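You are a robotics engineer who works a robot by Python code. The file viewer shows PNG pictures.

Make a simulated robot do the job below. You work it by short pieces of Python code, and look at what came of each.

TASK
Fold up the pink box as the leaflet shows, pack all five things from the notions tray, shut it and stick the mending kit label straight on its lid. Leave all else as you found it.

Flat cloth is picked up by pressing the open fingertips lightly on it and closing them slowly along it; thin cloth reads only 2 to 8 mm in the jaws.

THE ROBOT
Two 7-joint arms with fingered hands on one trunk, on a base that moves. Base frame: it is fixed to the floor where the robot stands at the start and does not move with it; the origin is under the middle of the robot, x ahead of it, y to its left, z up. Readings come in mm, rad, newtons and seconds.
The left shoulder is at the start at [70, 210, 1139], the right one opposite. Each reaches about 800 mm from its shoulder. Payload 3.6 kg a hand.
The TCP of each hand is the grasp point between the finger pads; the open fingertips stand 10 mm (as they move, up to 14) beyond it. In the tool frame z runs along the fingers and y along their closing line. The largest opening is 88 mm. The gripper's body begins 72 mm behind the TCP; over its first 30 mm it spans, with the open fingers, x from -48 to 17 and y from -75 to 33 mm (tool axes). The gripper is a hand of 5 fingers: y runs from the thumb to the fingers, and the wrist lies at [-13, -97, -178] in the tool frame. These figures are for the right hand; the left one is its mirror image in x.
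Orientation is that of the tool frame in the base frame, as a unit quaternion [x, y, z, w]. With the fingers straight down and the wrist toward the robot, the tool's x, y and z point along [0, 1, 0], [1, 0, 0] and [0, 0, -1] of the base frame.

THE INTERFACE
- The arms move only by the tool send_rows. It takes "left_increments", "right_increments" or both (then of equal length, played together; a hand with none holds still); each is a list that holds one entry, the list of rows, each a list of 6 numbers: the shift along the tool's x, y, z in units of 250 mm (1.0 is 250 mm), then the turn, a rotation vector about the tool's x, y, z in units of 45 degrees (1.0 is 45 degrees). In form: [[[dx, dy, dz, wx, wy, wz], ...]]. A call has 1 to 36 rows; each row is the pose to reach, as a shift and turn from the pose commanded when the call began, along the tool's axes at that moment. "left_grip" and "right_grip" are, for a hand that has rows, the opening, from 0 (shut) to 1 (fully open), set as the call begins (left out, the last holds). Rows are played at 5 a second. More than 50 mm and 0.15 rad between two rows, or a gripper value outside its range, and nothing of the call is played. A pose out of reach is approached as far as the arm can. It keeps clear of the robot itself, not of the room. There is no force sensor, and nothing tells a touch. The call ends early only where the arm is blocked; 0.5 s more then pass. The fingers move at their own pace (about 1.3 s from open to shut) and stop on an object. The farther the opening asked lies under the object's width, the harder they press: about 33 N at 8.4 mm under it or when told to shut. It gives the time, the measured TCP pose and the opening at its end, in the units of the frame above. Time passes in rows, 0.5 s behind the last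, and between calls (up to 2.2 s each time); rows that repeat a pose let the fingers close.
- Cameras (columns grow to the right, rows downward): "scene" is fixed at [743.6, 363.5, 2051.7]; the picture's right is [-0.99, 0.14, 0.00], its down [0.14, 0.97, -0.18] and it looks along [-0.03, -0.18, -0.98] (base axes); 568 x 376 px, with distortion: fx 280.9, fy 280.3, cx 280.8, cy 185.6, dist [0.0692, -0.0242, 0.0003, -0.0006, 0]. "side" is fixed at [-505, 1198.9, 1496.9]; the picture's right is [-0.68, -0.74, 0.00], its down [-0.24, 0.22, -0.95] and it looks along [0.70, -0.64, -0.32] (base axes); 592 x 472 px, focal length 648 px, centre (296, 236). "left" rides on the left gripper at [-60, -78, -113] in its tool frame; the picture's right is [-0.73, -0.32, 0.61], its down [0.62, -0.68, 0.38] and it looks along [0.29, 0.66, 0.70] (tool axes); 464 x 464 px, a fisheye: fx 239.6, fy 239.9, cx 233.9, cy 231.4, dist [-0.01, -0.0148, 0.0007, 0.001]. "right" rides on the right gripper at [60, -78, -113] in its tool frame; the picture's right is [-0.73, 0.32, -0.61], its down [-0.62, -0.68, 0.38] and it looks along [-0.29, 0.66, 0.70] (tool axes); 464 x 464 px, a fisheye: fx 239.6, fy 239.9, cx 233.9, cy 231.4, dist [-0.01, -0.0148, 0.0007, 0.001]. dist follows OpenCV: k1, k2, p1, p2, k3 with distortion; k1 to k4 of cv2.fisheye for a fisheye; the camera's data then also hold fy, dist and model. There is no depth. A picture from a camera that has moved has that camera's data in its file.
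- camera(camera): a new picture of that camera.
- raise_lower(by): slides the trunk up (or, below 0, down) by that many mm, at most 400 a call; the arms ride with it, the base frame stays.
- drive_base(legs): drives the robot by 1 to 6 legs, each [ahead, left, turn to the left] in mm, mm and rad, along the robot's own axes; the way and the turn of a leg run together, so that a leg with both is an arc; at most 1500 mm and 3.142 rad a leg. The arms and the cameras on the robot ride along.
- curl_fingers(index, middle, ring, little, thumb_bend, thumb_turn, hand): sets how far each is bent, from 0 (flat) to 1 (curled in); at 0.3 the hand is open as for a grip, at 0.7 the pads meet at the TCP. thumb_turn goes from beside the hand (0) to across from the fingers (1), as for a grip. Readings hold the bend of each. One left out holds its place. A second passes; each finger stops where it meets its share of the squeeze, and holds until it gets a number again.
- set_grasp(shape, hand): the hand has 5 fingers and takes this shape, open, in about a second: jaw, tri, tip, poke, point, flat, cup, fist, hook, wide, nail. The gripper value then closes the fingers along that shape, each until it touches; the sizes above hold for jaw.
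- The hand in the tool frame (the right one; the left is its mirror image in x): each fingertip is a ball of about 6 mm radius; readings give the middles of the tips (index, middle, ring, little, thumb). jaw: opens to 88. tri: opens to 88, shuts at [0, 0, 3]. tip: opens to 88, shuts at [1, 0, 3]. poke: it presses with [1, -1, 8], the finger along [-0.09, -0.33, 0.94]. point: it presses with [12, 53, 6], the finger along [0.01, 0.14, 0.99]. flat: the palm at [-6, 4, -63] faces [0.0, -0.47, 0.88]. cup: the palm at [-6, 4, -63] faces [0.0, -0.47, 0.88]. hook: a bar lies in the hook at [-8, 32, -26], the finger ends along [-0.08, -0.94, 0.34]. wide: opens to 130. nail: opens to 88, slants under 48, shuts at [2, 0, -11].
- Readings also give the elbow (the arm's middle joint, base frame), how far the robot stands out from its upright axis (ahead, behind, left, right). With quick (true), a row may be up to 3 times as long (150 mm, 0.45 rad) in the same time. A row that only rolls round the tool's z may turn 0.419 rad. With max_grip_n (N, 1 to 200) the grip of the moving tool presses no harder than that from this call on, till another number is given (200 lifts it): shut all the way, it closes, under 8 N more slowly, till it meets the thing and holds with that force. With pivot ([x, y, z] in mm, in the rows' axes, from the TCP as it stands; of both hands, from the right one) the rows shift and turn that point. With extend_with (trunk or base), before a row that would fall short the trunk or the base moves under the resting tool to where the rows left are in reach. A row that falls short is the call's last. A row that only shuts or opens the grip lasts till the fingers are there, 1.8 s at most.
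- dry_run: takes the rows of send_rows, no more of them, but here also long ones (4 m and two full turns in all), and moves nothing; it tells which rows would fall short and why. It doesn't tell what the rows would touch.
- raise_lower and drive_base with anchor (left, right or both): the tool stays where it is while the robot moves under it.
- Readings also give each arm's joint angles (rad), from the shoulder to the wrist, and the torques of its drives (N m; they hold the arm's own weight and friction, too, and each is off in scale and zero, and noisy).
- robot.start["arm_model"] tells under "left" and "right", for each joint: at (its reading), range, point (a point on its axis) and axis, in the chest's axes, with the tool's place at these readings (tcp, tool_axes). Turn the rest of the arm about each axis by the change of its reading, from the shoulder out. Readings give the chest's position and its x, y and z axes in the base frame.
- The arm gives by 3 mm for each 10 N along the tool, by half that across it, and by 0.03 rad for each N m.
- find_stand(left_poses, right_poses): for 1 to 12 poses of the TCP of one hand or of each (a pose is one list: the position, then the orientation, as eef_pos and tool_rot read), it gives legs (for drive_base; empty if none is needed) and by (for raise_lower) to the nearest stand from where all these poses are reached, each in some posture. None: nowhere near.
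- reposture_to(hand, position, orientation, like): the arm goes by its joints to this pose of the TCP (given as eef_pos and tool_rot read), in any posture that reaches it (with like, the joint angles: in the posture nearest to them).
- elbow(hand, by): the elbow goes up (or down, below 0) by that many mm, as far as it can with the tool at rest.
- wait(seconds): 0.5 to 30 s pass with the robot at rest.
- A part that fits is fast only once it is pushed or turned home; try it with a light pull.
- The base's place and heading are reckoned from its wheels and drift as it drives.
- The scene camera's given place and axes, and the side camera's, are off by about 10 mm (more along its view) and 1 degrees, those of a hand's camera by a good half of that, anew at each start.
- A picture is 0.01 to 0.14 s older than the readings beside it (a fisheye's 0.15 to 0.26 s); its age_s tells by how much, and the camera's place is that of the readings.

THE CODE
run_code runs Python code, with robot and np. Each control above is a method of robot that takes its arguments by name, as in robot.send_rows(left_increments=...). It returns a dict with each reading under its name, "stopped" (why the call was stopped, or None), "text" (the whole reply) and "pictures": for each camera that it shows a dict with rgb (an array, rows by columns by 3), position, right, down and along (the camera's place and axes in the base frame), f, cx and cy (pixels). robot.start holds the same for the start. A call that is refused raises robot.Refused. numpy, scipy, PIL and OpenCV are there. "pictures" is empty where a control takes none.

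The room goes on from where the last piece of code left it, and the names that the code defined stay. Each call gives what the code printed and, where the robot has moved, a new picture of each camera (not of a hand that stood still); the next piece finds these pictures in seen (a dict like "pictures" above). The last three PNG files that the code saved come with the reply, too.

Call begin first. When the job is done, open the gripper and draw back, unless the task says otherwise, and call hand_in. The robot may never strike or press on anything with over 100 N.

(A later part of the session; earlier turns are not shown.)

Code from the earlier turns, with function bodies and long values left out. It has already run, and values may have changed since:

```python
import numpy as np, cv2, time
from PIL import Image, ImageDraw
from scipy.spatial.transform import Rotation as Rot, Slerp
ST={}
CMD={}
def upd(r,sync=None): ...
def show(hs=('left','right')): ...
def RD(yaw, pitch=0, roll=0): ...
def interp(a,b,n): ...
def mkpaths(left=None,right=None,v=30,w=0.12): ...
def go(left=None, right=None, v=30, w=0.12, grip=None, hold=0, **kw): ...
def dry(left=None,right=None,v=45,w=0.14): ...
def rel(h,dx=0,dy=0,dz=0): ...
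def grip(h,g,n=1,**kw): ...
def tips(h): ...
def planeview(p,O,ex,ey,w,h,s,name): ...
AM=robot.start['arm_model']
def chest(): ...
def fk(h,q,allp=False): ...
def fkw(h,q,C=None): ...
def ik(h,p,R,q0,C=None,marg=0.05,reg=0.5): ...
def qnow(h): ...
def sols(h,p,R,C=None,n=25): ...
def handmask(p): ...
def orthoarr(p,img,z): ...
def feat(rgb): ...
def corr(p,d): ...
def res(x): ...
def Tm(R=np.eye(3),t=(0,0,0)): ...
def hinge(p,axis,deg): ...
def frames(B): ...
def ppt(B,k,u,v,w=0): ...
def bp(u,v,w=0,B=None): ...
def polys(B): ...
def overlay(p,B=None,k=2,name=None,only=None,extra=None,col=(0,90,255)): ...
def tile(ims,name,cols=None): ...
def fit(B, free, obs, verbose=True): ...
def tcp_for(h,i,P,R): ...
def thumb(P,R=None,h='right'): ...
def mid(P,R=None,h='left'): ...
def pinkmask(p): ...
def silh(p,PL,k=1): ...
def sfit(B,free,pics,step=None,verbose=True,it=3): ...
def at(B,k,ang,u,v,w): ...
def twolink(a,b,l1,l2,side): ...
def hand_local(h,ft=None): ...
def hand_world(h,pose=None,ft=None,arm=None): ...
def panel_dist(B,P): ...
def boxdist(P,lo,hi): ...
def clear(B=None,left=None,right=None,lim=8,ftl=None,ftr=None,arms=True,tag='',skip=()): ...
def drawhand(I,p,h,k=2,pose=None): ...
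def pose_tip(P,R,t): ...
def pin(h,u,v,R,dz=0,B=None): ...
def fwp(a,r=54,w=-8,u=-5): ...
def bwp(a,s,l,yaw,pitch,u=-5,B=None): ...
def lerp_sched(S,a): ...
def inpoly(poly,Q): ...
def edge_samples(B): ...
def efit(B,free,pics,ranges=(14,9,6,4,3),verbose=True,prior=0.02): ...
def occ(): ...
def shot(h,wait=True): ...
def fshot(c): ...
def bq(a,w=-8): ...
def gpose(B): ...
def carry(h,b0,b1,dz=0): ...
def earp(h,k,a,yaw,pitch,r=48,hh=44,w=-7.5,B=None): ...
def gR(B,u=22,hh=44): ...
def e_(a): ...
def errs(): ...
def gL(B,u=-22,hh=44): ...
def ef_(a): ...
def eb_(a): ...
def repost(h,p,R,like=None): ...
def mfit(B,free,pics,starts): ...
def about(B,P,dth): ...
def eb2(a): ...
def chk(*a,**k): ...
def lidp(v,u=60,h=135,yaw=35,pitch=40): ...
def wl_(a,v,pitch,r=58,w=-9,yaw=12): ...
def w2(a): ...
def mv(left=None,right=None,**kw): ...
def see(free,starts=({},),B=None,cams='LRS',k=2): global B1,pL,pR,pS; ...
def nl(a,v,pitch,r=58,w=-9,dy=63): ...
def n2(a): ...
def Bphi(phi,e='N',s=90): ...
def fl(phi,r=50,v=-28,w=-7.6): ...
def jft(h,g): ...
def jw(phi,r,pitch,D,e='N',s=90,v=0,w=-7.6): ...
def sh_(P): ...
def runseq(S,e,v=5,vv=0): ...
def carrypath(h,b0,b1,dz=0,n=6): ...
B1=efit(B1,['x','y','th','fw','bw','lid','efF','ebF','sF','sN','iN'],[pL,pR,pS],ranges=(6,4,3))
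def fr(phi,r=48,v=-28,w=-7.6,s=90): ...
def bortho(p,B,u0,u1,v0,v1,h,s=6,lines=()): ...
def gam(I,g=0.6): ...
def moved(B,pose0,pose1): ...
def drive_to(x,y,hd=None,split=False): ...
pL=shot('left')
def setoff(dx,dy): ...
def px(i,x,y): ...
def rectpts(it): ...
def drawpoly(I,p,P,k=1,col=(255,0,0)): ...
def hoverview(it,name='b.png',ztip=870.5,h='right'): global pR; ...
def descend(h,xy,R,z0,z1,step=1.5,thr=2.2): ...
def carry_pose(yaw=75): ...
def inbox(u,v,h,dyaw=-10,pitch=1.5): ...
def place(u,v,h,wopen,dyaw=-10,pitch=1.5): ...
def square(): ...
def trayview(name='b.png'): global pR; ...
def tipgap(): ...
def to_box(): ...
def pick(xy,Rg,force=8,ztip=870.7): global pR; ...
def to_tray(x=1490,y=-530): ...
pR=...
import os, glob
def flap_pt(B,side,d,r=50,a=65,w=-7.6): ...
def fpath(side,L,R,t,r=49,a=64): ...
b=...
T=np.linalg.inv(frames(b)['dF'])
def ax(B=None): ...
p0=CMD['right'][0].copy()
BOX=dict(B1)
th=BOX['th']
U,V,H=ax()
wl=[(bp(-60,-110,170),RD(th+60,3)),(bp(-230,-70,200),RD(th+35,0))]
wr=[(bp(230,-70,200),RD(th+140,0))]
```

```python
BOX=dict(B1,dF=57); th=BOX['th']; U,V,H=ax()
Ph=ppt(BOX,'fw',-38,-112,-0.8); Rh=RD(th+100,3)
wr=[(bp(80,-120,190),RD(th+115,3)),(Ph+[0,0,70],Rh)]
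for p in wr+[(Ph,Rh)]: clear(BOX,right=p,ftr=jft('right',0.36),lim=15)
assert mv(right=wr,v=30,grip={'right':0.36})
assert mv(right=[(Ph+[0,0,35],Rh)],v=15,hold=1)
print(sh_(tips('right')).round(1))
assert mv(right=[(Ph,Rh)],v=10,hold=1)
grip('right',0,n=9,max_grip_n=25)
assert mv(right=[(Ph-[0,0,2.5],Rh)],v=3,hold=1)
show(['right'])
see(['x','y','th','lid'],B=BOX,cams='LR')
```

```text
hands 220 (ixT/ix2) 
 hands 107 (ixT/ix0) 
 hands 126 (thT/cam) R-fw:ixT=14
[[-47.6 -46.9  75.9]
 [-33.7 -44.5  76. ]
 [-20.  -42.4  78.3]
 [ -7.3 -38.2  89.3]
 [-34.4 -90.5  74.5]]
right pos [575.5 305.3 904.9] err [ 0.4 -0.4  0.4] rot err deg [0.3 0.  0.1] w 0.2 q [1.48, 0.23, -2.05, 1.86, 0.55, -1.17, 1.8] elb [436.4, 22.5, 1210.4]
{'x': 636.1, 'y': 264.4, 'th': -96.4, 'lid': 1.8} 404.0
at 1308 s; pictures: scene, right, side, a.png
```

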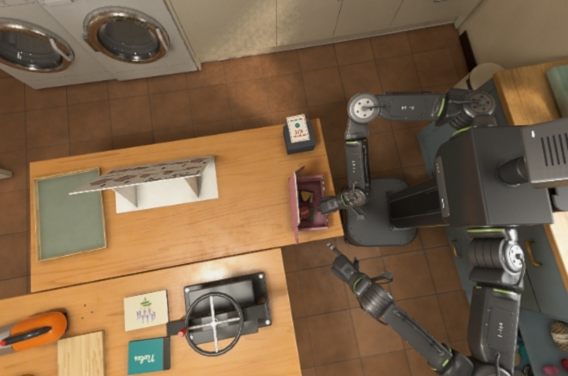

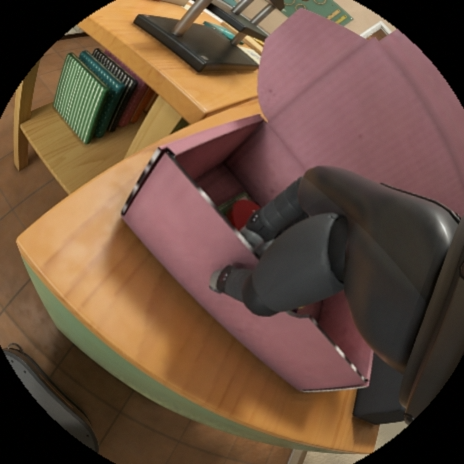

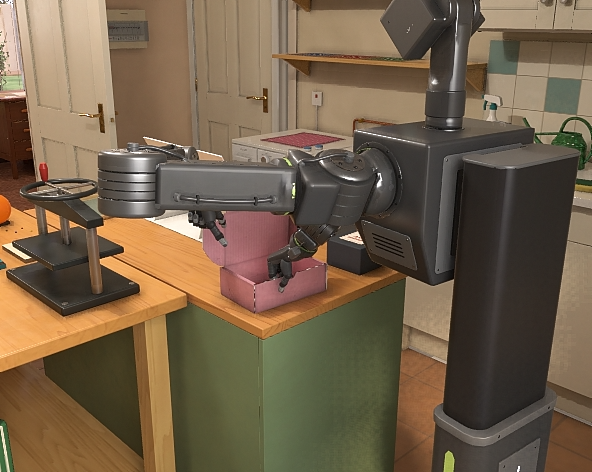

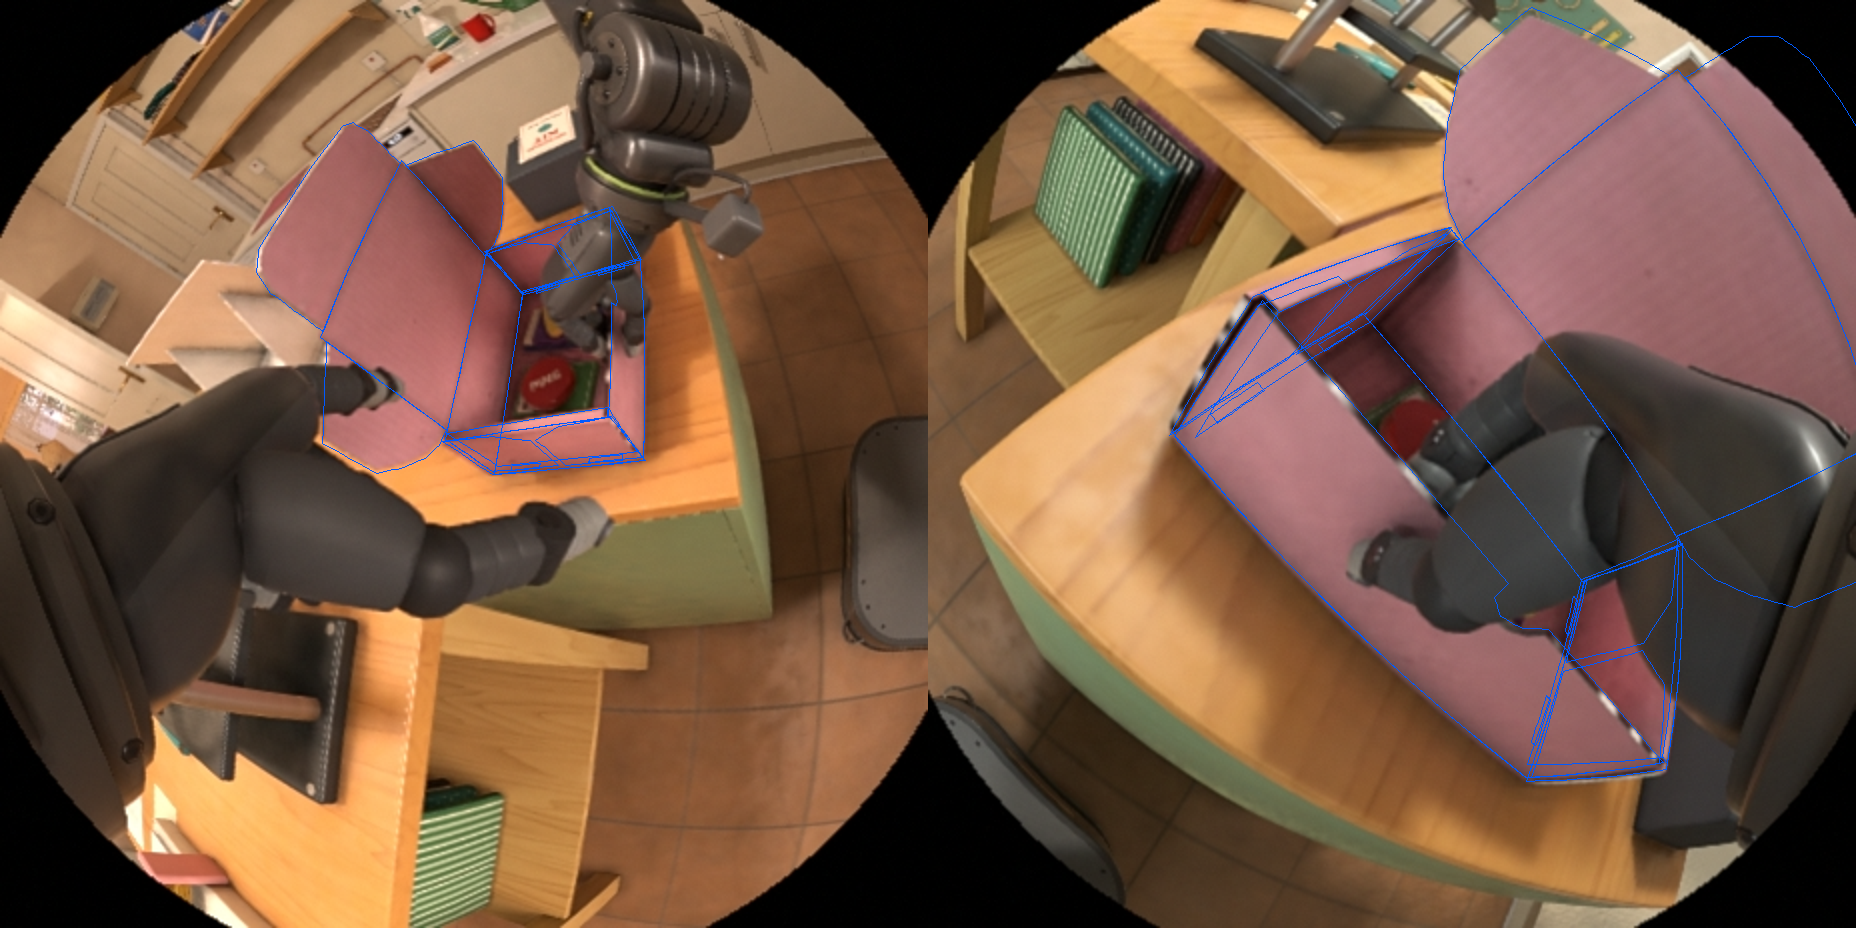

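```python
assert mv(right=[rel('right',dz=-1.5)],v=3,hold=1); show(['right'])
BOX=dict(B1,x=637,y=263.5); th=BOX['th']; U,V,H=ax()
ti1L=np.array(ST['left_fingertips'][0]); RpL=RD(th+20,-5); print(ST['left_fingertips'])
W=[pose_tip(flap_pt(BOX,'N',0,r=110,a=90,w=10),RpL,ti1L),pose_tip(flap_pt(BOX,'N',0,r=85,a=62,w=-22),RpL,ti1L),pose_tip(flap_pt(BOX,'N',0,r=52,a=62,w=-20),RpL,ti1L)]
for p in W: clear(BOX,left=p,lim=25,skip=('fw',),tag=str(p[0].round()))
assert mv(left=W,v=20)
assert mv(left=fpath('N',[(-5,2),(5,3),(15,4),(30,5),(45,5)],RpL,ti1L,r=52,a=62),v=5,hold=1)
show()
see(['x','y','th','lid','dN'],[dict(dN=45,lid=6),dict(dN=35,lid=12),dict(dN=25,lid=16)],B=BOX,cams='LR')
```

```text
right pos [575.8 305.3 904.7] err [ 0.7 -0.4  1.7] rot err deg [0.3 0.  0.1] w 0.2 q [1.48, 0.23, -2.05, 1.86, 0.55, -1.17, 1.8] elb [437.1, 22.9, 1207.8]
[[-7.6, 71.6, -11.0], [8.2, -5.7, -48.2], [21.1, -9.6, -52.0], [32.9, -8.7, -57.0], [-44.6, -23.6, -6.7]]
[ 703.  535. 1018.] hands 185 (ixT/ix0) 
[733. 507. 992.] hands 183 (ixT/ix0) 
[727. 474. 991.] hands 160 (ixT/ix0) L-dN:ix2=9,ix1=10,ix3=11
left pos [672.7 471.7 986.8] err [ 0.9  1.1 -0.2] rot err deg [-0.2  0.3  0.6] w 93.5 q [1.76, 0.94, -2.06, 1.61, 2.08, -0.78, -0.76] elb [450.6, 728.5, 1265.8]
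right pos [573.5 304.8 903.3] err [-1.6 -0.9  0.3] rot err deg [ 0.3  0.  -0. ] w 0.2 q [1.49, 0.24, -2.04, 1.88, 0.56, -1.18, 1.8] elb [436.3, 22.0, 1205.6]
{'x': 635.2, 'y': 264.2, 'th': -97.2, 'lid': 14.6, 'dN': 30.4} 387.0
at 1315 s; pictures: scene, left, side, a.png
```

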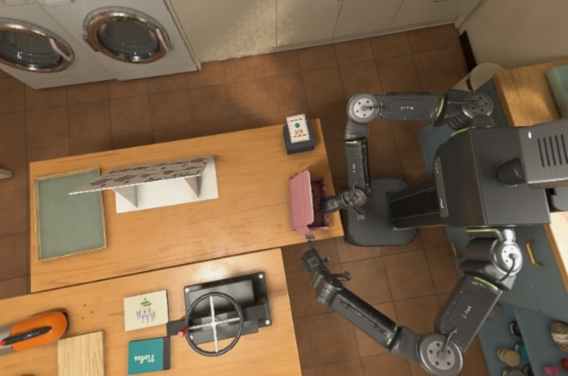

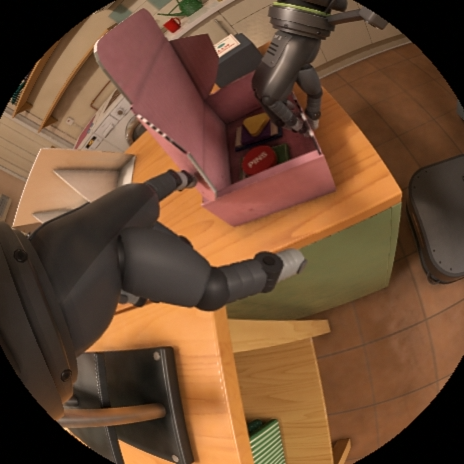

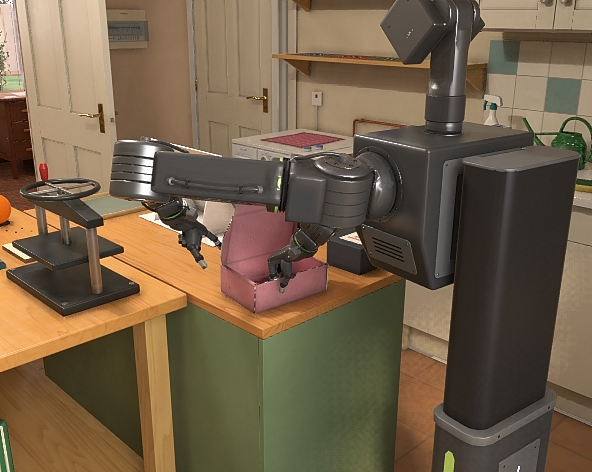

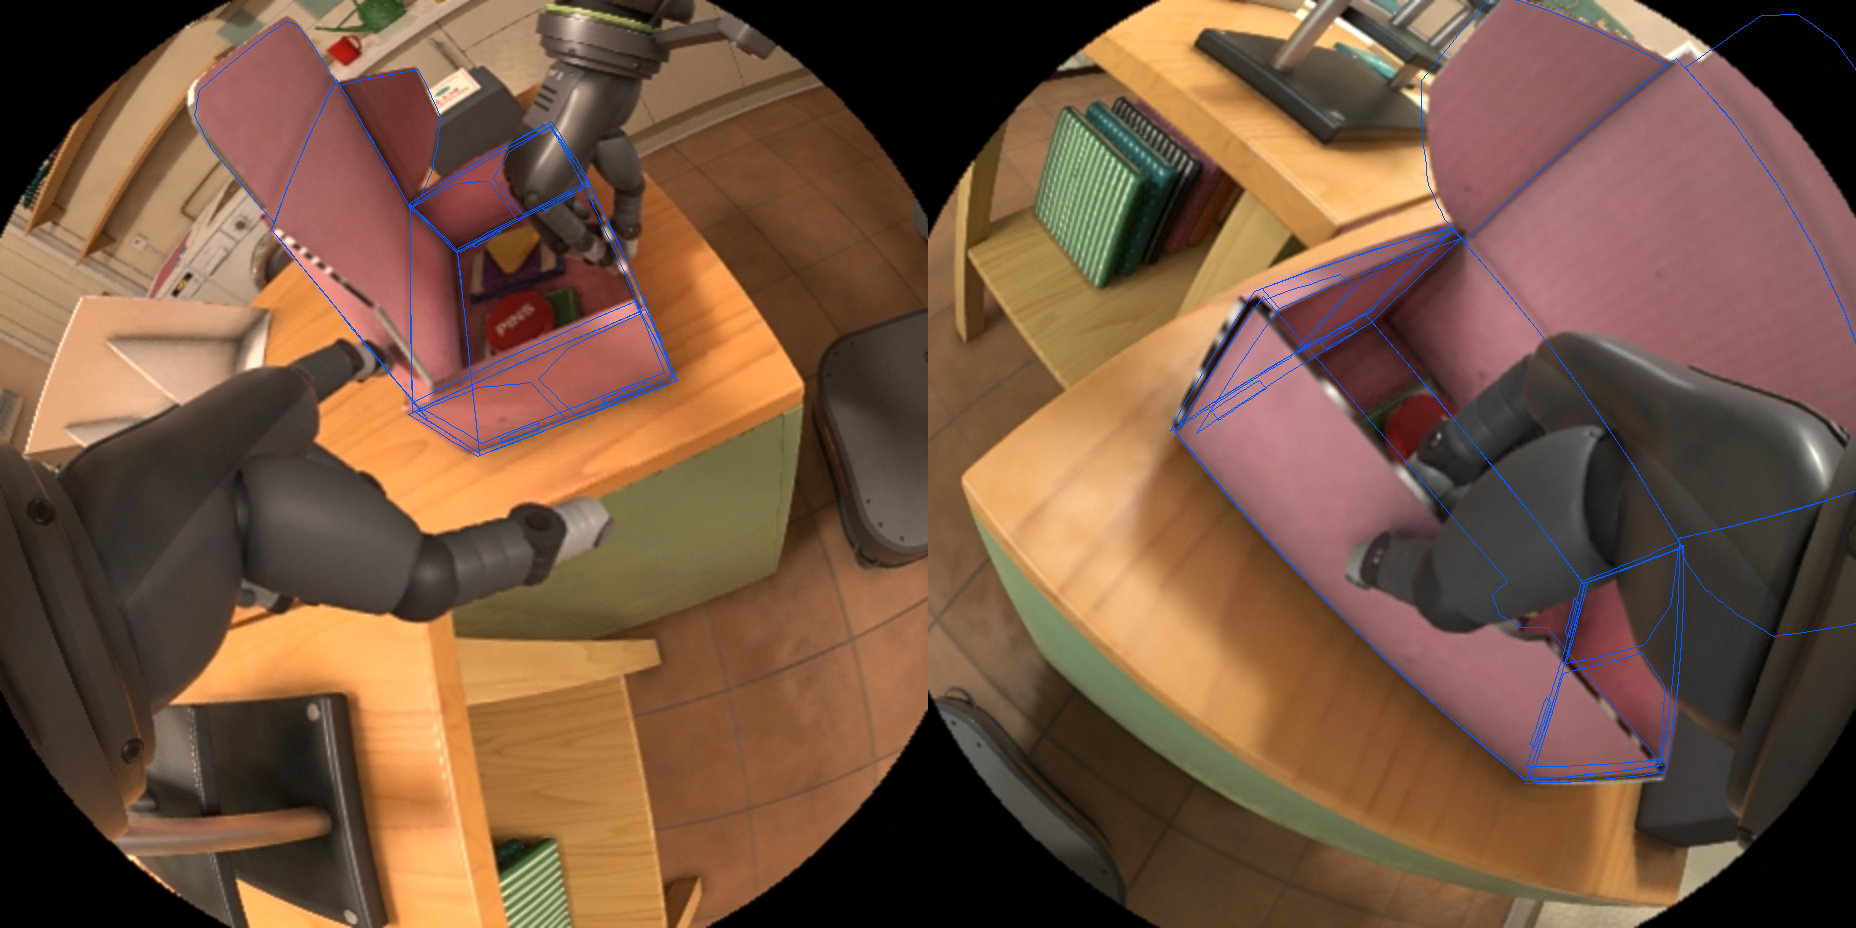

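```python
BOX=dict(BOX,x=636,y=264,th=-97); U,V,H=ax()
assert mv(left=fpath('N',[(55,5),(65,5),(78,4)],RpL,ti1L,r=52,a=62),v=4,hold=1)
show()
see(['x','y','th','lid','dN'],[dict(dN=d,lid=l) for d in (70,76,82) for l in (8,13)],B=BOX,cams='LR')
T=np.linalg.inv(frames(B1)['dN']); print(T@np.r_[tips('left')[0],1])
```

```text
left pos [652.5 450.4 986.4] err [-0.1  1.5  0.4] rot err deg [-0.1  0.2  0.1] w 89.1 q [1.79, 0.92, -2.11, 1.7, 2.02, -0.72, -0.65] elb [451.4, 724.4, 1275.8]
right pos [577.8 304.  903.6] err [ 2.7 -1.7  0.6] rot err deg [ 0.3  0.  -0.1] w 0.2 q [1.49, 0.23, -2.04, 1.87, 0.56, -1.18, 1.8] elb [440.6, 25.6, 1203.7]
{'x': 636.3, 'y': 263.0, 'th': -97.1, 'lid': 1.4, 'dN': 53.5} 413.0
[-155.6  208.1   34.2    1. ]
at 1318 s; pictures: scene, left, side, a.png
```

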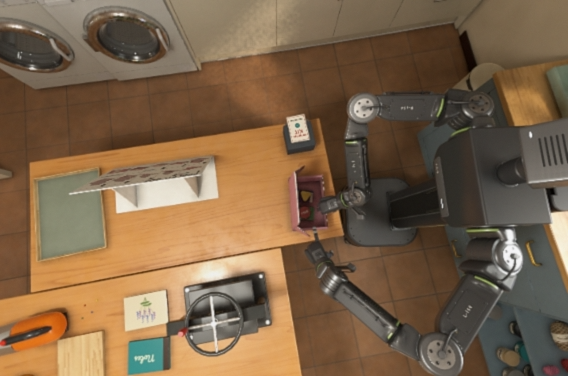

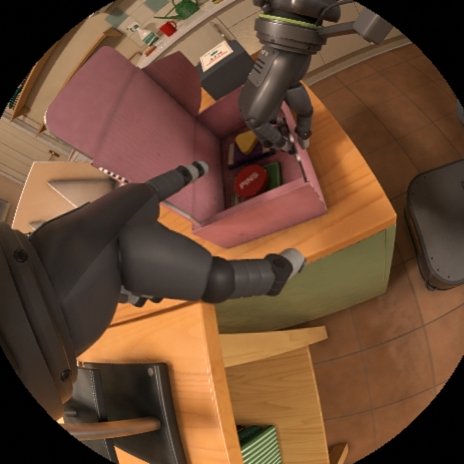

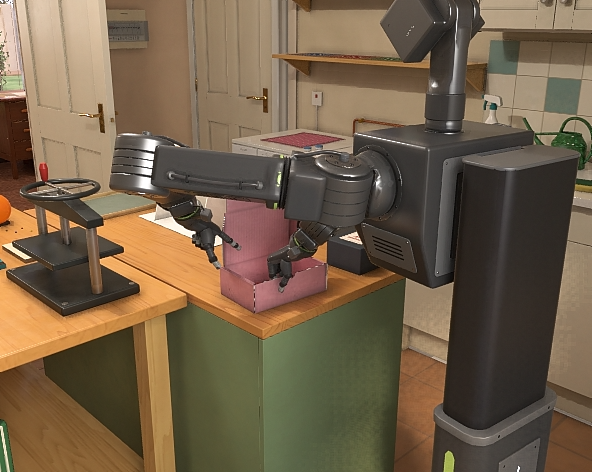

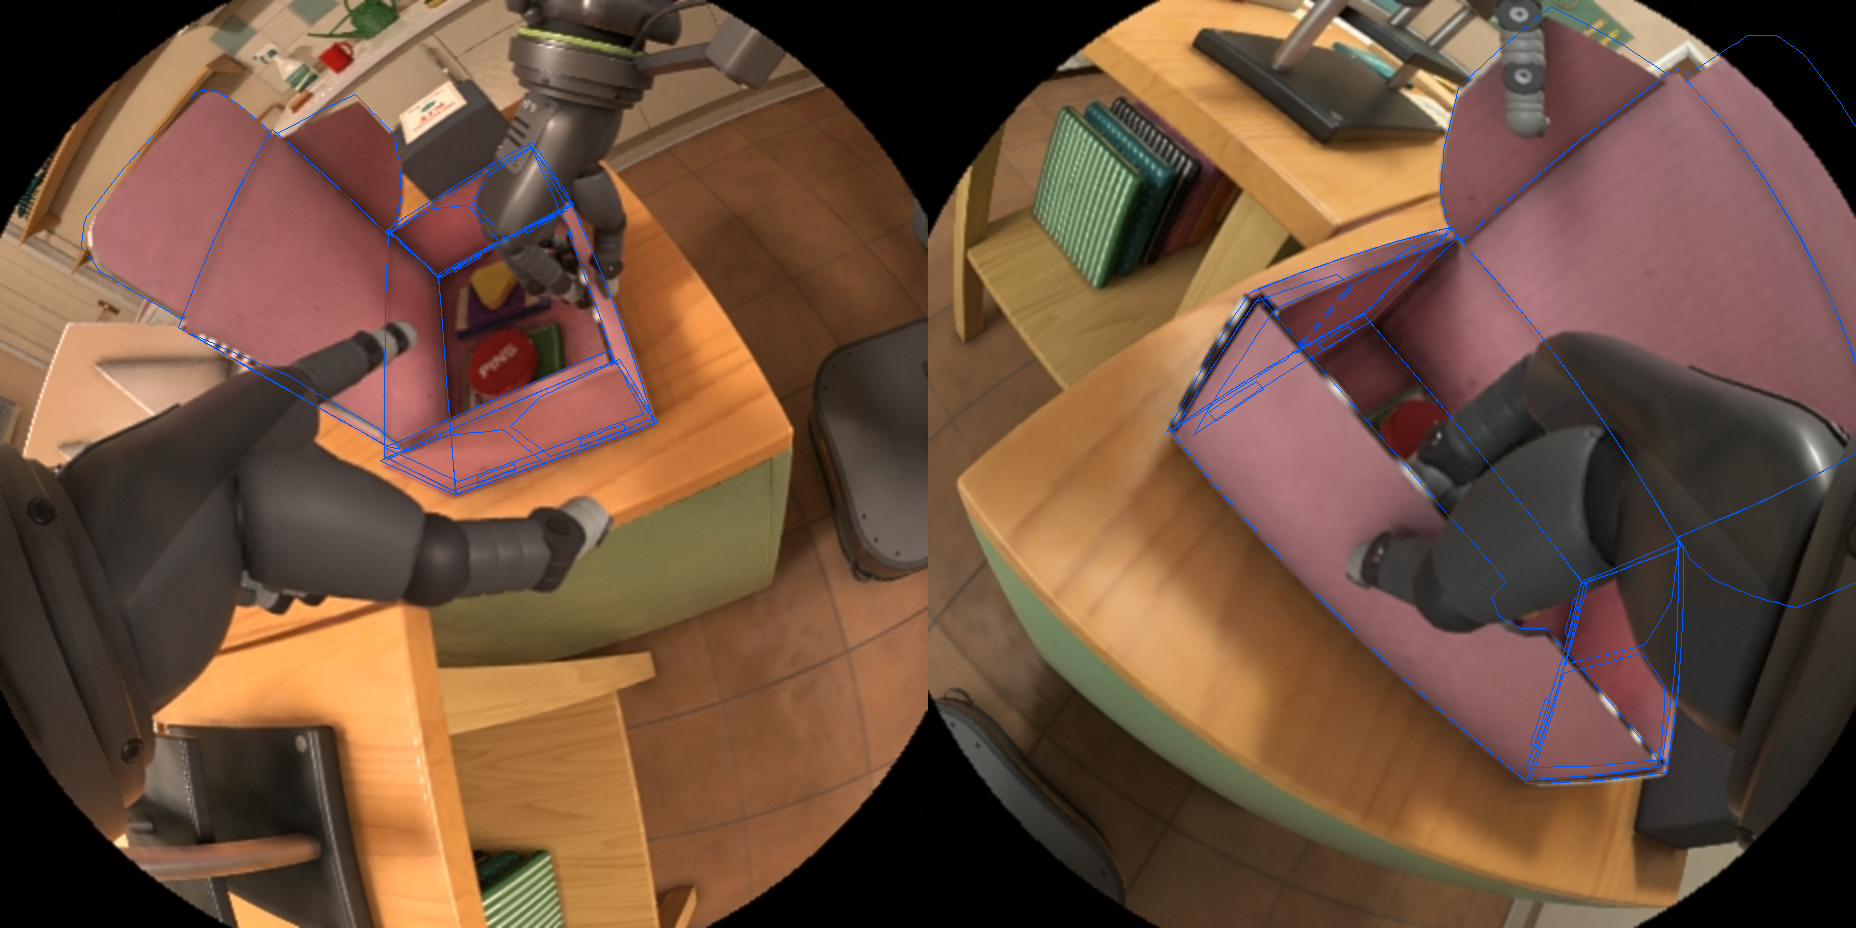

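```python
print(ST['left_fingertips'],ST['left_bend'], ti1L)
BOX=dict(B1); U,V,H=ax()
print(sh_(tips('left')).round(1)); print(sh_(flap_pt(BOX,'N',53,r=60,a=62,w=0)))
clear(BOX,lim=20,skip=('fw',))
p0=CMD['left'][0].copy()
assert mv(left=[p0-V*6,p0-V*6-U*75],v=10,hold=1)
see(['x','y','th','lid','dN'],[dict(dN=d,lid=l) for d in (40,50) for l in (2,)],B=BOX,cams='LR')
print(ST['left_fingertips'],ST['left_bend'])
```

```text
[[-26.3, 78.1, -20.4], [8.2, -5.7, -48.2], [21.1, -9.3, -53.0], [31.6, -8.4, -57.2], [-44.6, -23.6, -6.7]] [0.0, 1.0, 1.0, 1.0, 0.38, 0.63] [ -7.6  71.6 -11. ]
[[-104.4   -3.5  137.2]
 [-192.5    0.1  171.9]
 [-200.1   11.   176.9]
 [-202.6   21.3  181. ]
 [-193.7  -57.   132.3]]
[[-133.1   16.3  130.2]]
 hands 66 (ixT/ix0) L-dN:ix1=9,ix2=13
{'x': 635.9, 'y': 262.4, 'th': -97.3, 'lid': 1.5, 'dN': 53.3} 427.0
[[-26.3, 78.1, -20.4], [8.2, -5.7, -48.2], [21.1, -9.3, -53.0], [31.2, -8.8, -57.1], [-44.6, -23.6, -6.7]] [0.0, 1.0, 1.0, 1.0, 0.39, 0.63]
at 1321 s; pictures: scene, left, side, a.png
```

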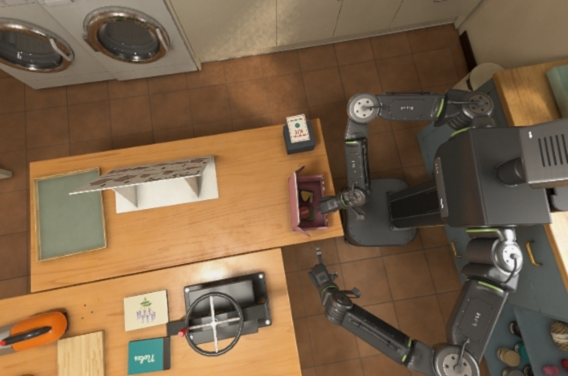

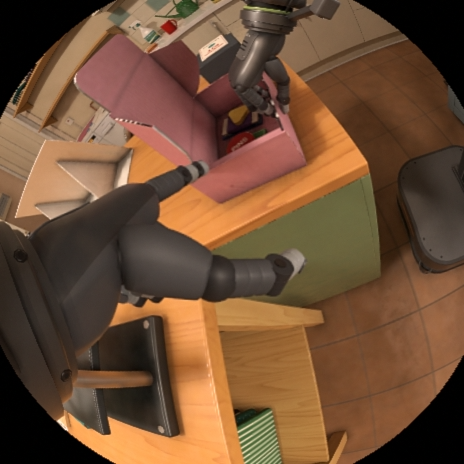

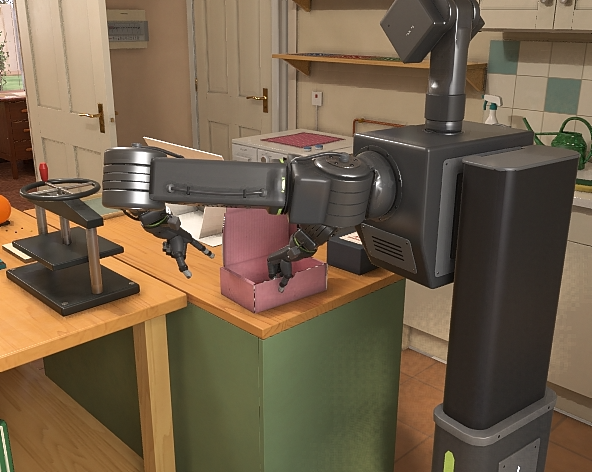

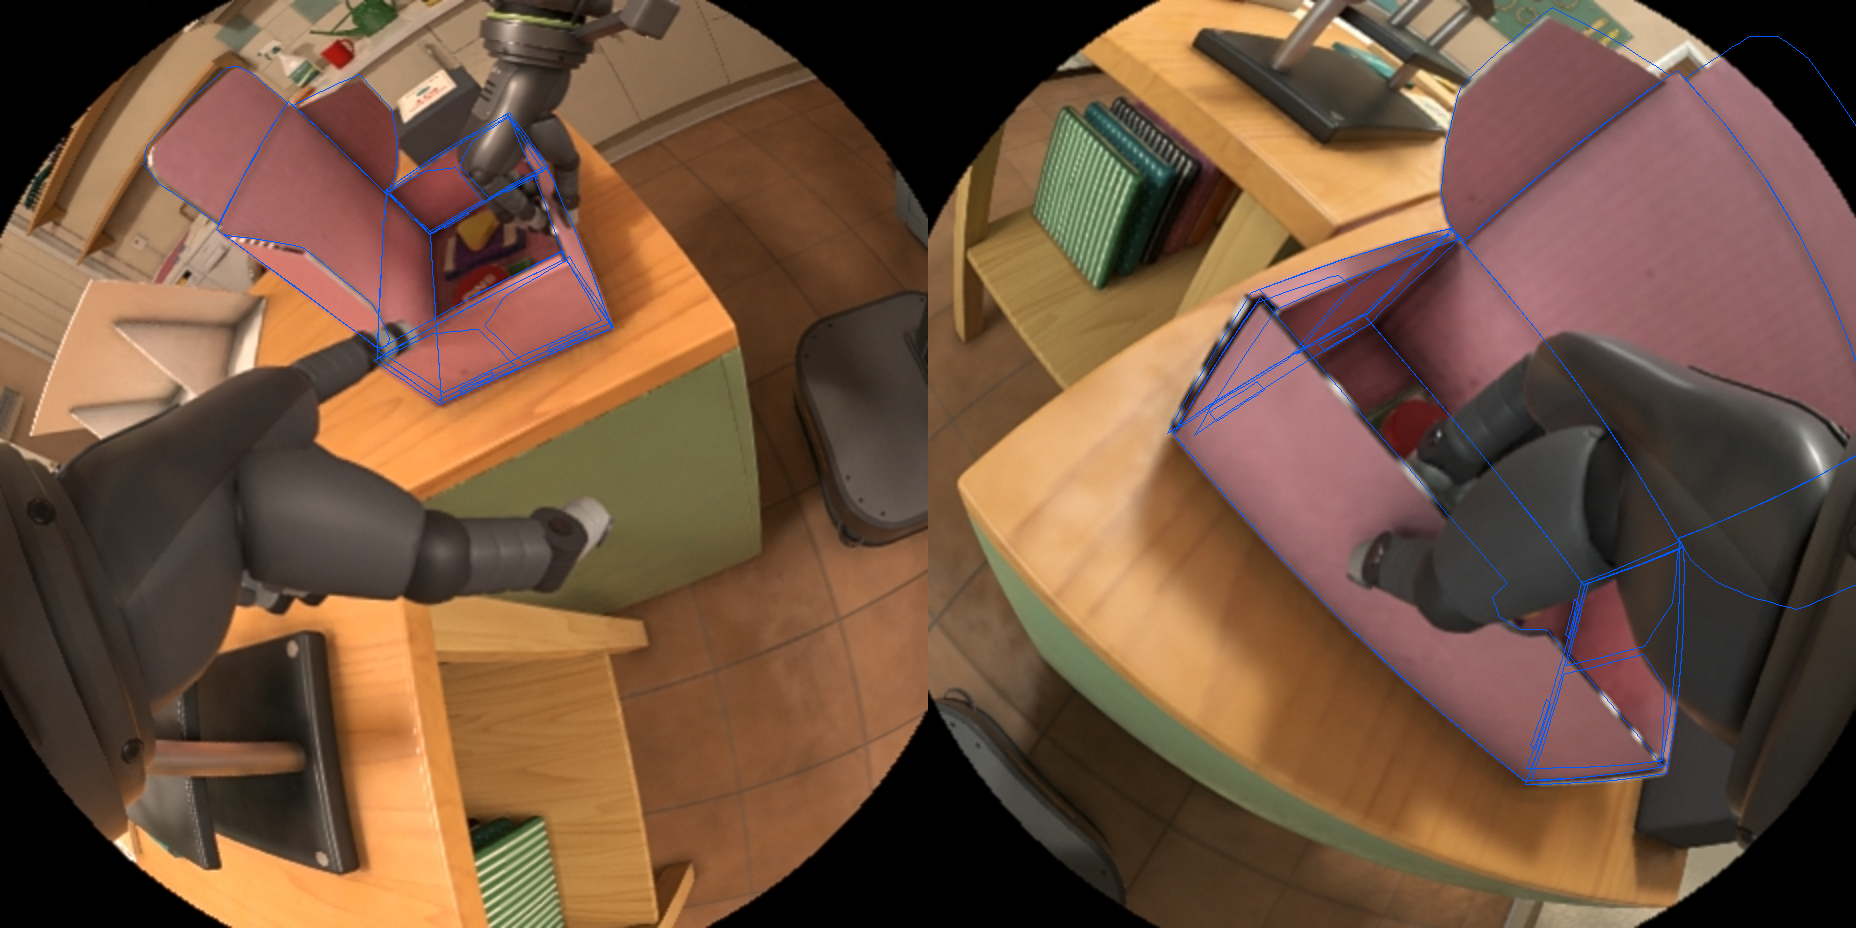

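```python
BOX=dict(B1); th=BOX['th']; U,V,H=ax()
def tuckpose(B,lam,tau,pitch,r=46,u=0,dy=103):
    b=dict(B,lid=lam,tuck=tau); U,V,H=ax(B)
    return (ppt(b,'tuck',u,271.3+r,-0.8),Rot.from_rotvec(U*np.radians(pitch))*RD(B['th']+dy,0)),b
print(tuckpose(BOX,10,0,30)[0][1].apply([0,0,1]))
c,Rc=chest()
for dz in (0,80,160,-80):
    q=qnow('right'); print('dz',dz)
    for lam,tau,pit in ((2,0,0),(2,0,15),(10,10,25),(10,45,45),(10,90,70)):
        pose,b=tuckpose(BOX,lam,tau,pit); q,e=ik('right',*pose,q,C=(c+[0,0,dz],Rc),reg=1.)
        print(lam,tau,pit,pose[0].round(),q.round(2).tolist(),round(e,1))
print(AM['right']['range'])
```

```text
[ 0.5 -0.1 -0.9]
dz 0
2 0 0 [ 694.  255. 1112.] [1.76, 0.34, -1.68, 1.54, 1.2, -1.17, 1.06] 0.0
2 0 15 [ 694.  255. 1112.] [1.73, 0.39, -1.71, 1.75, 0.82, -1.16, 1.3] 0.0
10 10 25 [ 661.  259. 1107.] [1.69, 0.44, -1.75, 1.98, 0.53, -1.29, 1.49] 0.0
10 45 45 [ 640.  262. 1090.] [2.21, -0.05, -2.52, 2.12, 0.32, -1.36, 2.48] 4.2
10 90 70 [ 632.  263. 1056.] [0.88, 0.45, -1.57, 1.96, -0.98, -1.36, 1.45] 0.0
dz 80
2 0 0 [ 694.  255. 1112.] [1.68, 0.32, -1.82, 1.54, 1.08, -1.03, 1.17] 0.0
2 0 15 [ 694.  255. 1112.] [1.62, 0.37, -1.84, 1.73, 0.64, -1.08, 1.44] 0.0
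10 10 25 [ 661.  259. 1107.] [1.57, 0.4, -1.87, 1.93, 0.33, -1.25, 1.62] 0.0
10 45 45 [ 640.  262. 1090.] [0.98, 0.46, -1.54, 2.0, -0.42, -1.36, 1.37] 0.0
10 90 70 [ 632.  263. 1056.] [0.79, 0.4, -1.65, 1.73, -1.13, -1.36, 1.65] 0.0
dz 160
2 0 0 [ 694.  255. 1112.] [1.58, 0.27, -1.95, 1.48, 0.95, -0.9, 1.28] 0.0
2 0 15 [ 694.  255. 1112.] [1.5, 0.32, -1.94, 1.63, 0.47, -1.0, 1.56] 0.0
10 10 25 [ 661.  259. 1107.] [1.43, 0.35, -1.98, 1.81, 0.14, -1.2, 1.73] 0.0
10 45 45 [ 640.  262. 1090.] [1.05, 0.4, -1.83, 1.81, -0.5, -1.36, 1.68] 0.0
10 90 70 [ 632.  263. 1056.] [0.7, 0.31, -1.7, 1.43, -1.26, -1.36, 1.87] 0.0
dz -80
2 0 0 [ 694.  255. 1112.] [1.84, 0.31, -1.54, 1.46, 1.3, -1.31, 0.94] 0.0
2 0 15 [ 694.  255. 1112.] [1.82, 0.39, -1.58, 1.7, 0.98, -1.25, 1.15] 0.0
10 10 25 [ 661.  259. 1107.] [1.8, 0.45, -1.61, 1.95, 0.72, -1.34, 1.36] 0.0
10 45 45 [ 640.  262. 1090.] [2.21, 0.24, -2.23, 2.17, 0.37, -1.36, 2.09] 0.0
10 90 70 [ 632.  263. 1056.] [0.95, 0.46, -1.42, 2.12, -0.81, -1.36, 1.24] 0.0
[[-1.15192, 2.96706], [-0.40143, 2.56563], [-2.56563, 2.56563], [0.03491, 2.51327], [-2.86234, 2.86234], [-1.41372, 1.41372], [-3.00197, 3.00197]]
at 1321 s; pictures: none, as the robot has not moved
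```

```python
assert mv(right=[rel('right',dz=4)],v=3,hold=1)
grip('right',0.36,n=5)
assert mv(right=[rel('right',dz=60)],v=12)
upd(robot.set_grasp(shape='flat',hand='left'))
pose,b=tuckpose(BOX,2,0,8,r=46,u=20)
wr=[(bp(20,-80,220),RD(th+103,3)),(bp(20,-20,310),pose[1]),(pose[0]+[0,0,50],pose[1])]
prev=CMD['right']
for p in wr:
    for s in interp(prev,p,2): clear(BOX,right=s,lim=25)
    prev=p
wl=[(bp(-270,-10,190),RD(th+10,10))]
clear(BOX,left=wl[0],lim=25)
assert mv(right=wr,left=wl,v=30)
see(['x','y','th','lid','tuck','dN','dF'],B=BOX,cams='LR')
```

```text
hands 162 (ixT/ix2) 
 hands 208 (ix3/ix3) 
 hands 221 (ix2/ixT) 
 hands 243 (ix2/ixT) 
 hands 243 (ix2/ixT) 
 hands 248 (ix2/ixT) 
 hands 149 (ixT/ix0) 
{'x': 636.4, 'y': 261.8, 'th': -97.1, 'lid': 1.2, 'tuck': 3.7, 'dN': 54.0, 'dF': 61.6} 651.0
at 1330 s; pictures: scene, right, left, side, a.png
```

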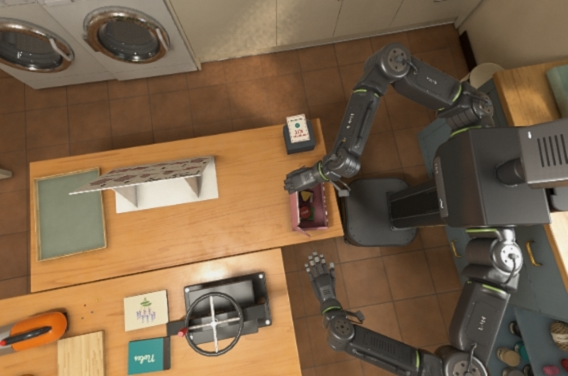

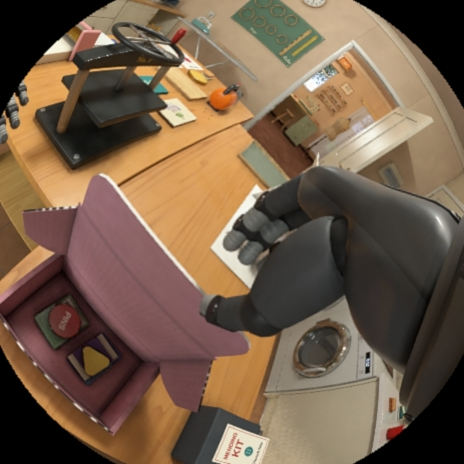

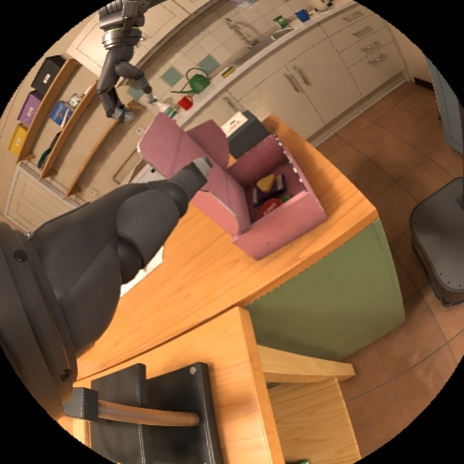

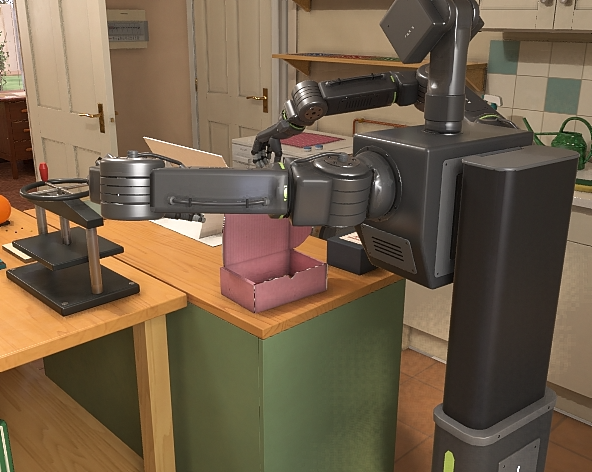

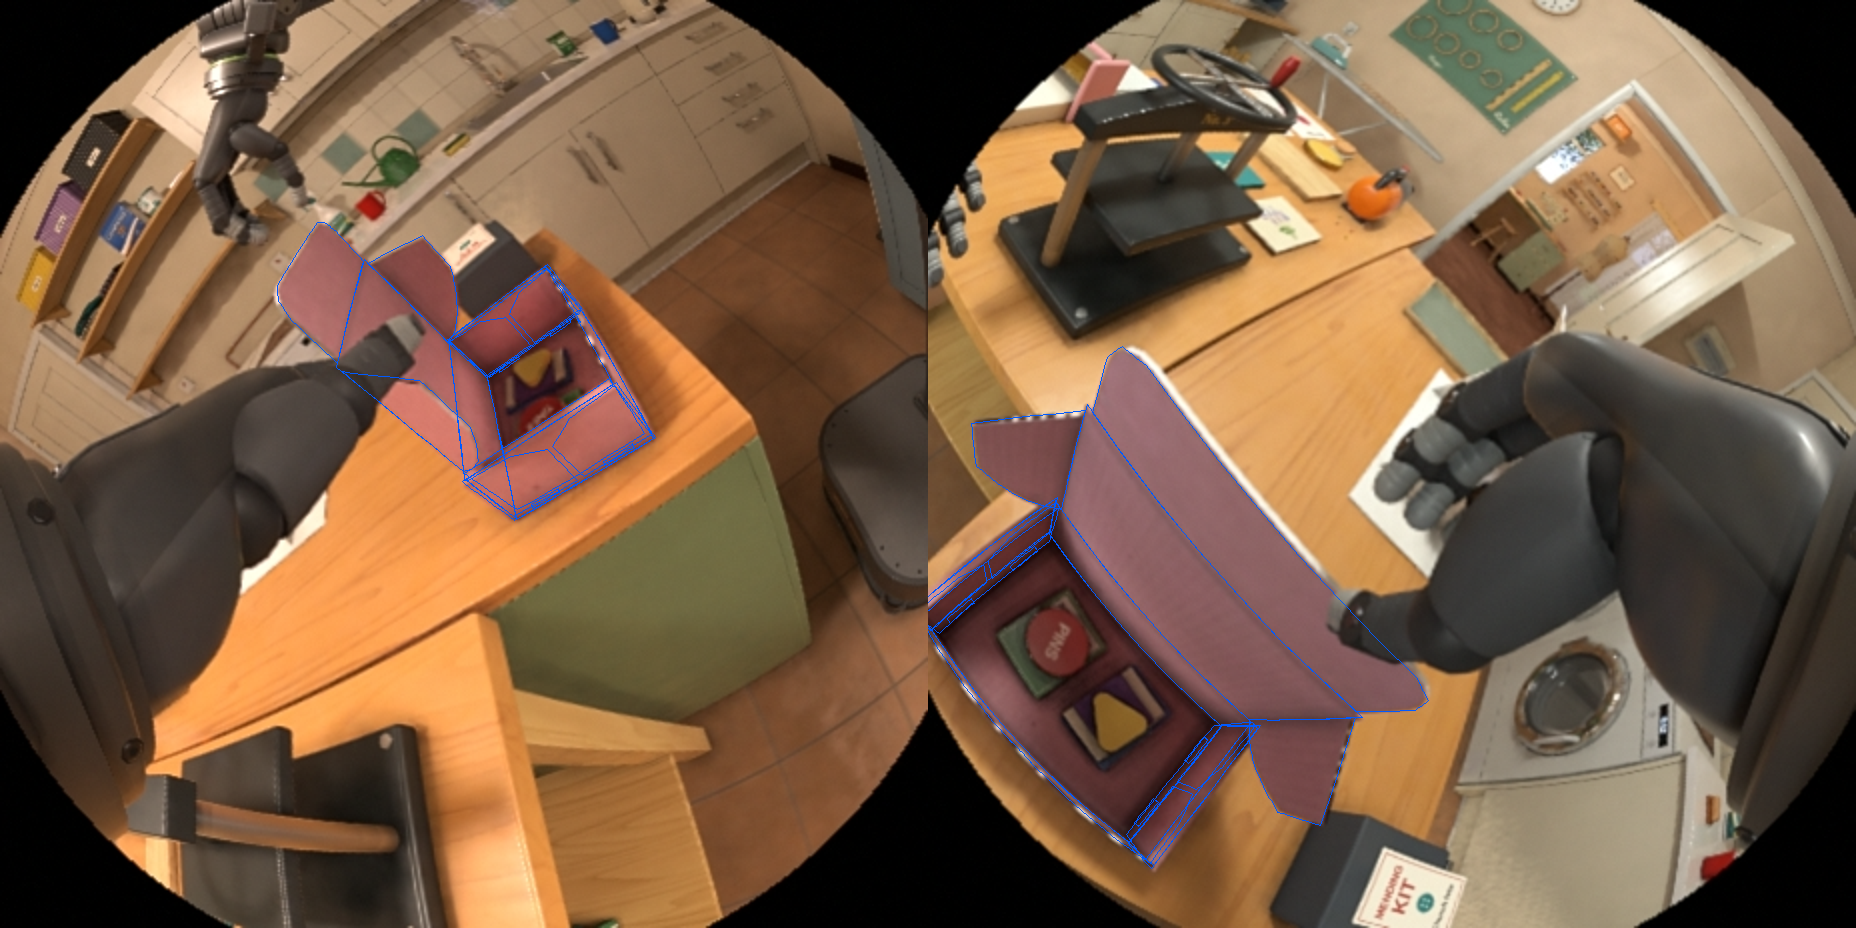

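```python
BOX=dict(B1); th=BOX['th']; U,V,H=ax()
def tp(lam,tau,pit,ex=0,r=47,u=20):
    (P,R),b=tuckpose(BOX,lam,tau,pit,r=r,u=u); hp=ppt(b,'lid',u,138.3); d=(hp-P)/np.linalg.norm(hp-P)
    return pose_tip(P+d*ex,R,(0,0,3))
for prof in ([8,20,30,45,60,75],[0,10,20,35,52,70],[0,5,15,30,45,65]):
    W=[tp(l,t,p) for (l,t),p in zip([(1.2,3.5),(11,6),(10,20),(10,45),(10,70),(10,92)],prof)]
    d=dry(right=W)
for (l,t),p in zip([(1.2,3.5),(11,6),(10,20),(10,45),(10,70),(10,92)],[8,20,30,45,60,75]):
    clear(dict(BOX,lid=l,tuck=t),right=tp(l,t,p),ftr=jft('right',0.0),lim=6,tag=str((l,t,p)))
```

```text
right hand would fall short: row 9, 10, 11, 12 (row 9: joint 3, 6 at its end (1 is at the shoulder); short by 10.0 mm and 0.122 rad; another posture of the arm reaches the last pose; with extend_with the robot looks for a place from which the rows are in reach)
right fingertips at the last pose, as now bent (base frame): [[636.0, 250.0, 1073.0], [635.0, 237.0, 1076.0], [633.0, 223.0, 1079.0], [622.0, 212.0, 1087.0], [623.0, 237.0, 1033.0]]
right hand would fall short: row 10, 11, 12, 13, 14 (row 10: joint 3, 6 at its end (1 is at the shoulder); short by 3.0 mm and 0.035 rad; another posture of the arm reaches the last pose; with extend_with the robot looks for a place from which the rows are in reach)
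right fingertips at the last pose, as now bent (base frame): [[638.0, 250.0, 1072.0], [637.0, 237.0, 1075.0], [635.0, 223.0, 1079.0], [625.0, 212.0, 1087.0], [621.0, 237.0, 1033.0]]
right hand would fall short: row 9, 10, 11, 12 (row 9: joint 3, 6 at its end (1 is at the shoulder); short by 3.0 mm and 0.035 rad; another posture of the arm reaches the last pose; with extend_with the robot looks for a place from which the rows are in reach)
right fingertips at the last pose, as now bent (base frame): [[639.0, 250.0, 1071.0], [639.0, 236.0, 1074.0], [637.0, 223.0, 1078.0], [628.0, 212.0, 1087.0], [619.0, 238.0, 1034.0]]
(1.2, 3.5, 8) hands 197 (mdT/ixT) R-tuck:ixT=-2,thT=0,mdT=1
(11, 6, 20) hands 191 (mdT/ix2) R-tuck:ixT=-2,thT=0,mdT=1
(10, 20, 30) hands 190 (mdT/ix2) R-tuck:ixT=-2,thT=0,mdT=1
(10, 45, 45) hands 187 (mdT/ix2) R-tuck:ixT=-2,thT=0,mdT=1
(10, 70, 60) hands 186 (mdT/ix2) R-tuck:ixT=-2,thT=0,mdT=1
(10, 92, 75) hands 186 (mdT/ix2) R-tuck:ixT=-3,thT=-1,th2=0
at 1330 s; pictures: scene, side
```

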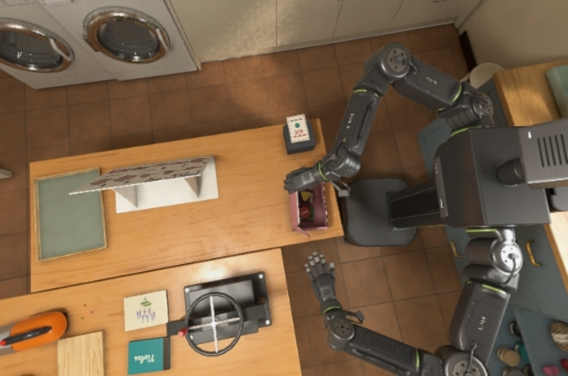

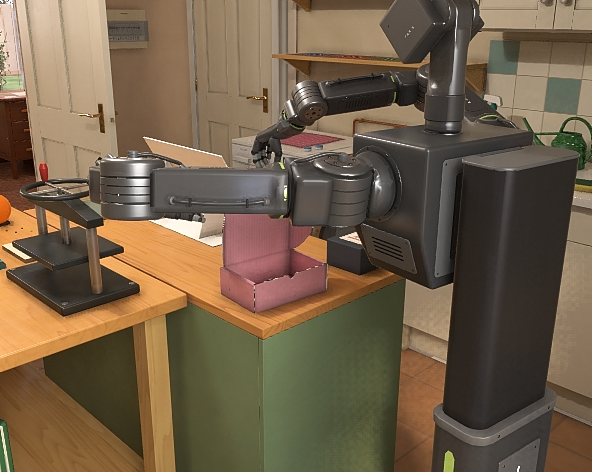

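```python
show(['right'])
upd(robot.elbow(hand='right',by=-120)); show(['right'])
for prof in ([8,20,30,45,60,75],[0,10,20,35,52,70]):
    W=[tp(l,t,p) for (l,t),p in zip([(1.2,3.5),(11,6),(10,20),(10,45),(10,70),(10,92)],prof)]
    d=dry(right=W)
c,Rc=chest()
for bk in (0,60,100):
  for dz in (0,80):
    q=qnow('right'); out=[]
    for (l,t),p in zip([(1.2,3.5),(11,6),(10,20),(10,45),(10,70),(10,92)],[8,20,30,45,60,75]):
        q,e=ik('right',*tp(l,t,p),q,C=(c+[0,0,dz]-V*bk,Rc),reg=1.); out.append((round(q[3],2),round(q[5],2),round(e,1)))
    print(bk,dz,np.array(out).tolist())
```

```text
right pos [ 690.4  234.6 1162. ] err [-0.7 -0.6 -0.1] rot err deg [ 0.1 -0.1  0.1] w 32.1 q [1.96, 0.41, -1.81, 1.68, 1.19, -1.08, 1.16] elb [398.2, -21.6, 1344.3]
right pos [ 690.4  234.2 1162.1] err [-0.7 -1.   0. ] rot err deg [ 0.1 -0.1  0.1] w 32.1 q [1.54, 0.41, -1.3, 1.68, 0.91, -1.41, 0.96] elb [420.2, -27.1, 1250.3]
right hand would fall short: row 9, 10, 11, 12 (row 9: joint 3, 6 at its end (1 is at the shoulder); short by 11.0 mm and 0.14 rad; another posture of the arm reaches the last pose; with extend_with the robot looks for a place from which the rows are in reach)
right fingertips at the last pose, as now bent (base frame): [[636.0, 250.0, 1073.0], [635.0, 237.0, 1076.0], [633.0, 223.0, 1079.0], [622.0, 212.0, 1087.0], [623.0, 237.0, 1033.0]]
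right hand would fall short: row 10, 11, 12, 13, 14 (row 10: joint 3, 6 at its end (1 is at the shoulder); short by 3.0 mm and 0.052 rad; another posture of the arm reaches the last pose; with extend_with the robot looks for a place from which the rows are in reach)
right fingertips at the last pose, as now bent (base frame): [[638.0, 250.0, 1072.0], [637.0, 237.0, 1075.0], [635.0, 223.0, 1079.0], [625.0, 212.0, 1087.0], [621.0, 237.0, 1033.0]]
0 0 [[1.7, -1.35, 0.0], [1.98, -1.36, 0.0], [2.09, -1.36, 0.0], [2.17, -1.36, 0.1], [2.12, -1.23, 0.0], [1.94, -1.21, 0.0]]
0 80 [[1.7, -1.24, 0.0], [1.94, -1.31, 0.0], [2.02, -1.33, 0.0], [2.05, -1.36, 0.0], [1.93, -1.36, 0.0], [1.7, -1.36, 0.0]]
60 0 [[1.4, -1.22, 0.0], [1.73, -1.25, 0.0], [1.85, -1.25, 0.0], [1.96, -1.28, 0.0], [1.92, -1.3, 0.0], [1.75, -1.36, 0.0]]
60 80 [[1.39, -1.11, 0.0], [1.69, -1.16, 0.0], [1.79, -1.16, 0.0], [1.84, -1.19, 0.0], [1.74, -1.25, 0.0], [1.5, -1.36, 0.0]]
100 0 [[1.16, -1.14, 0.0], [1.54, -1.15, 0.0], [1.67, -1.14, 0.0], [1.8, -1.15, 0.0], [1.77, -1.16, 0.0], [1.59, -1.24, 0.0]]
100 80 [[1.15, -1.01, 0.0], [1.5, -1.05, 0.0], [1.61, -1.05, 0.0], [1.68, -1.07, 0.0], [1.59, -1.11, 0.0], [1.34, -1.25, 0.0]]
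at 1332 s; pictures: scene, side
```

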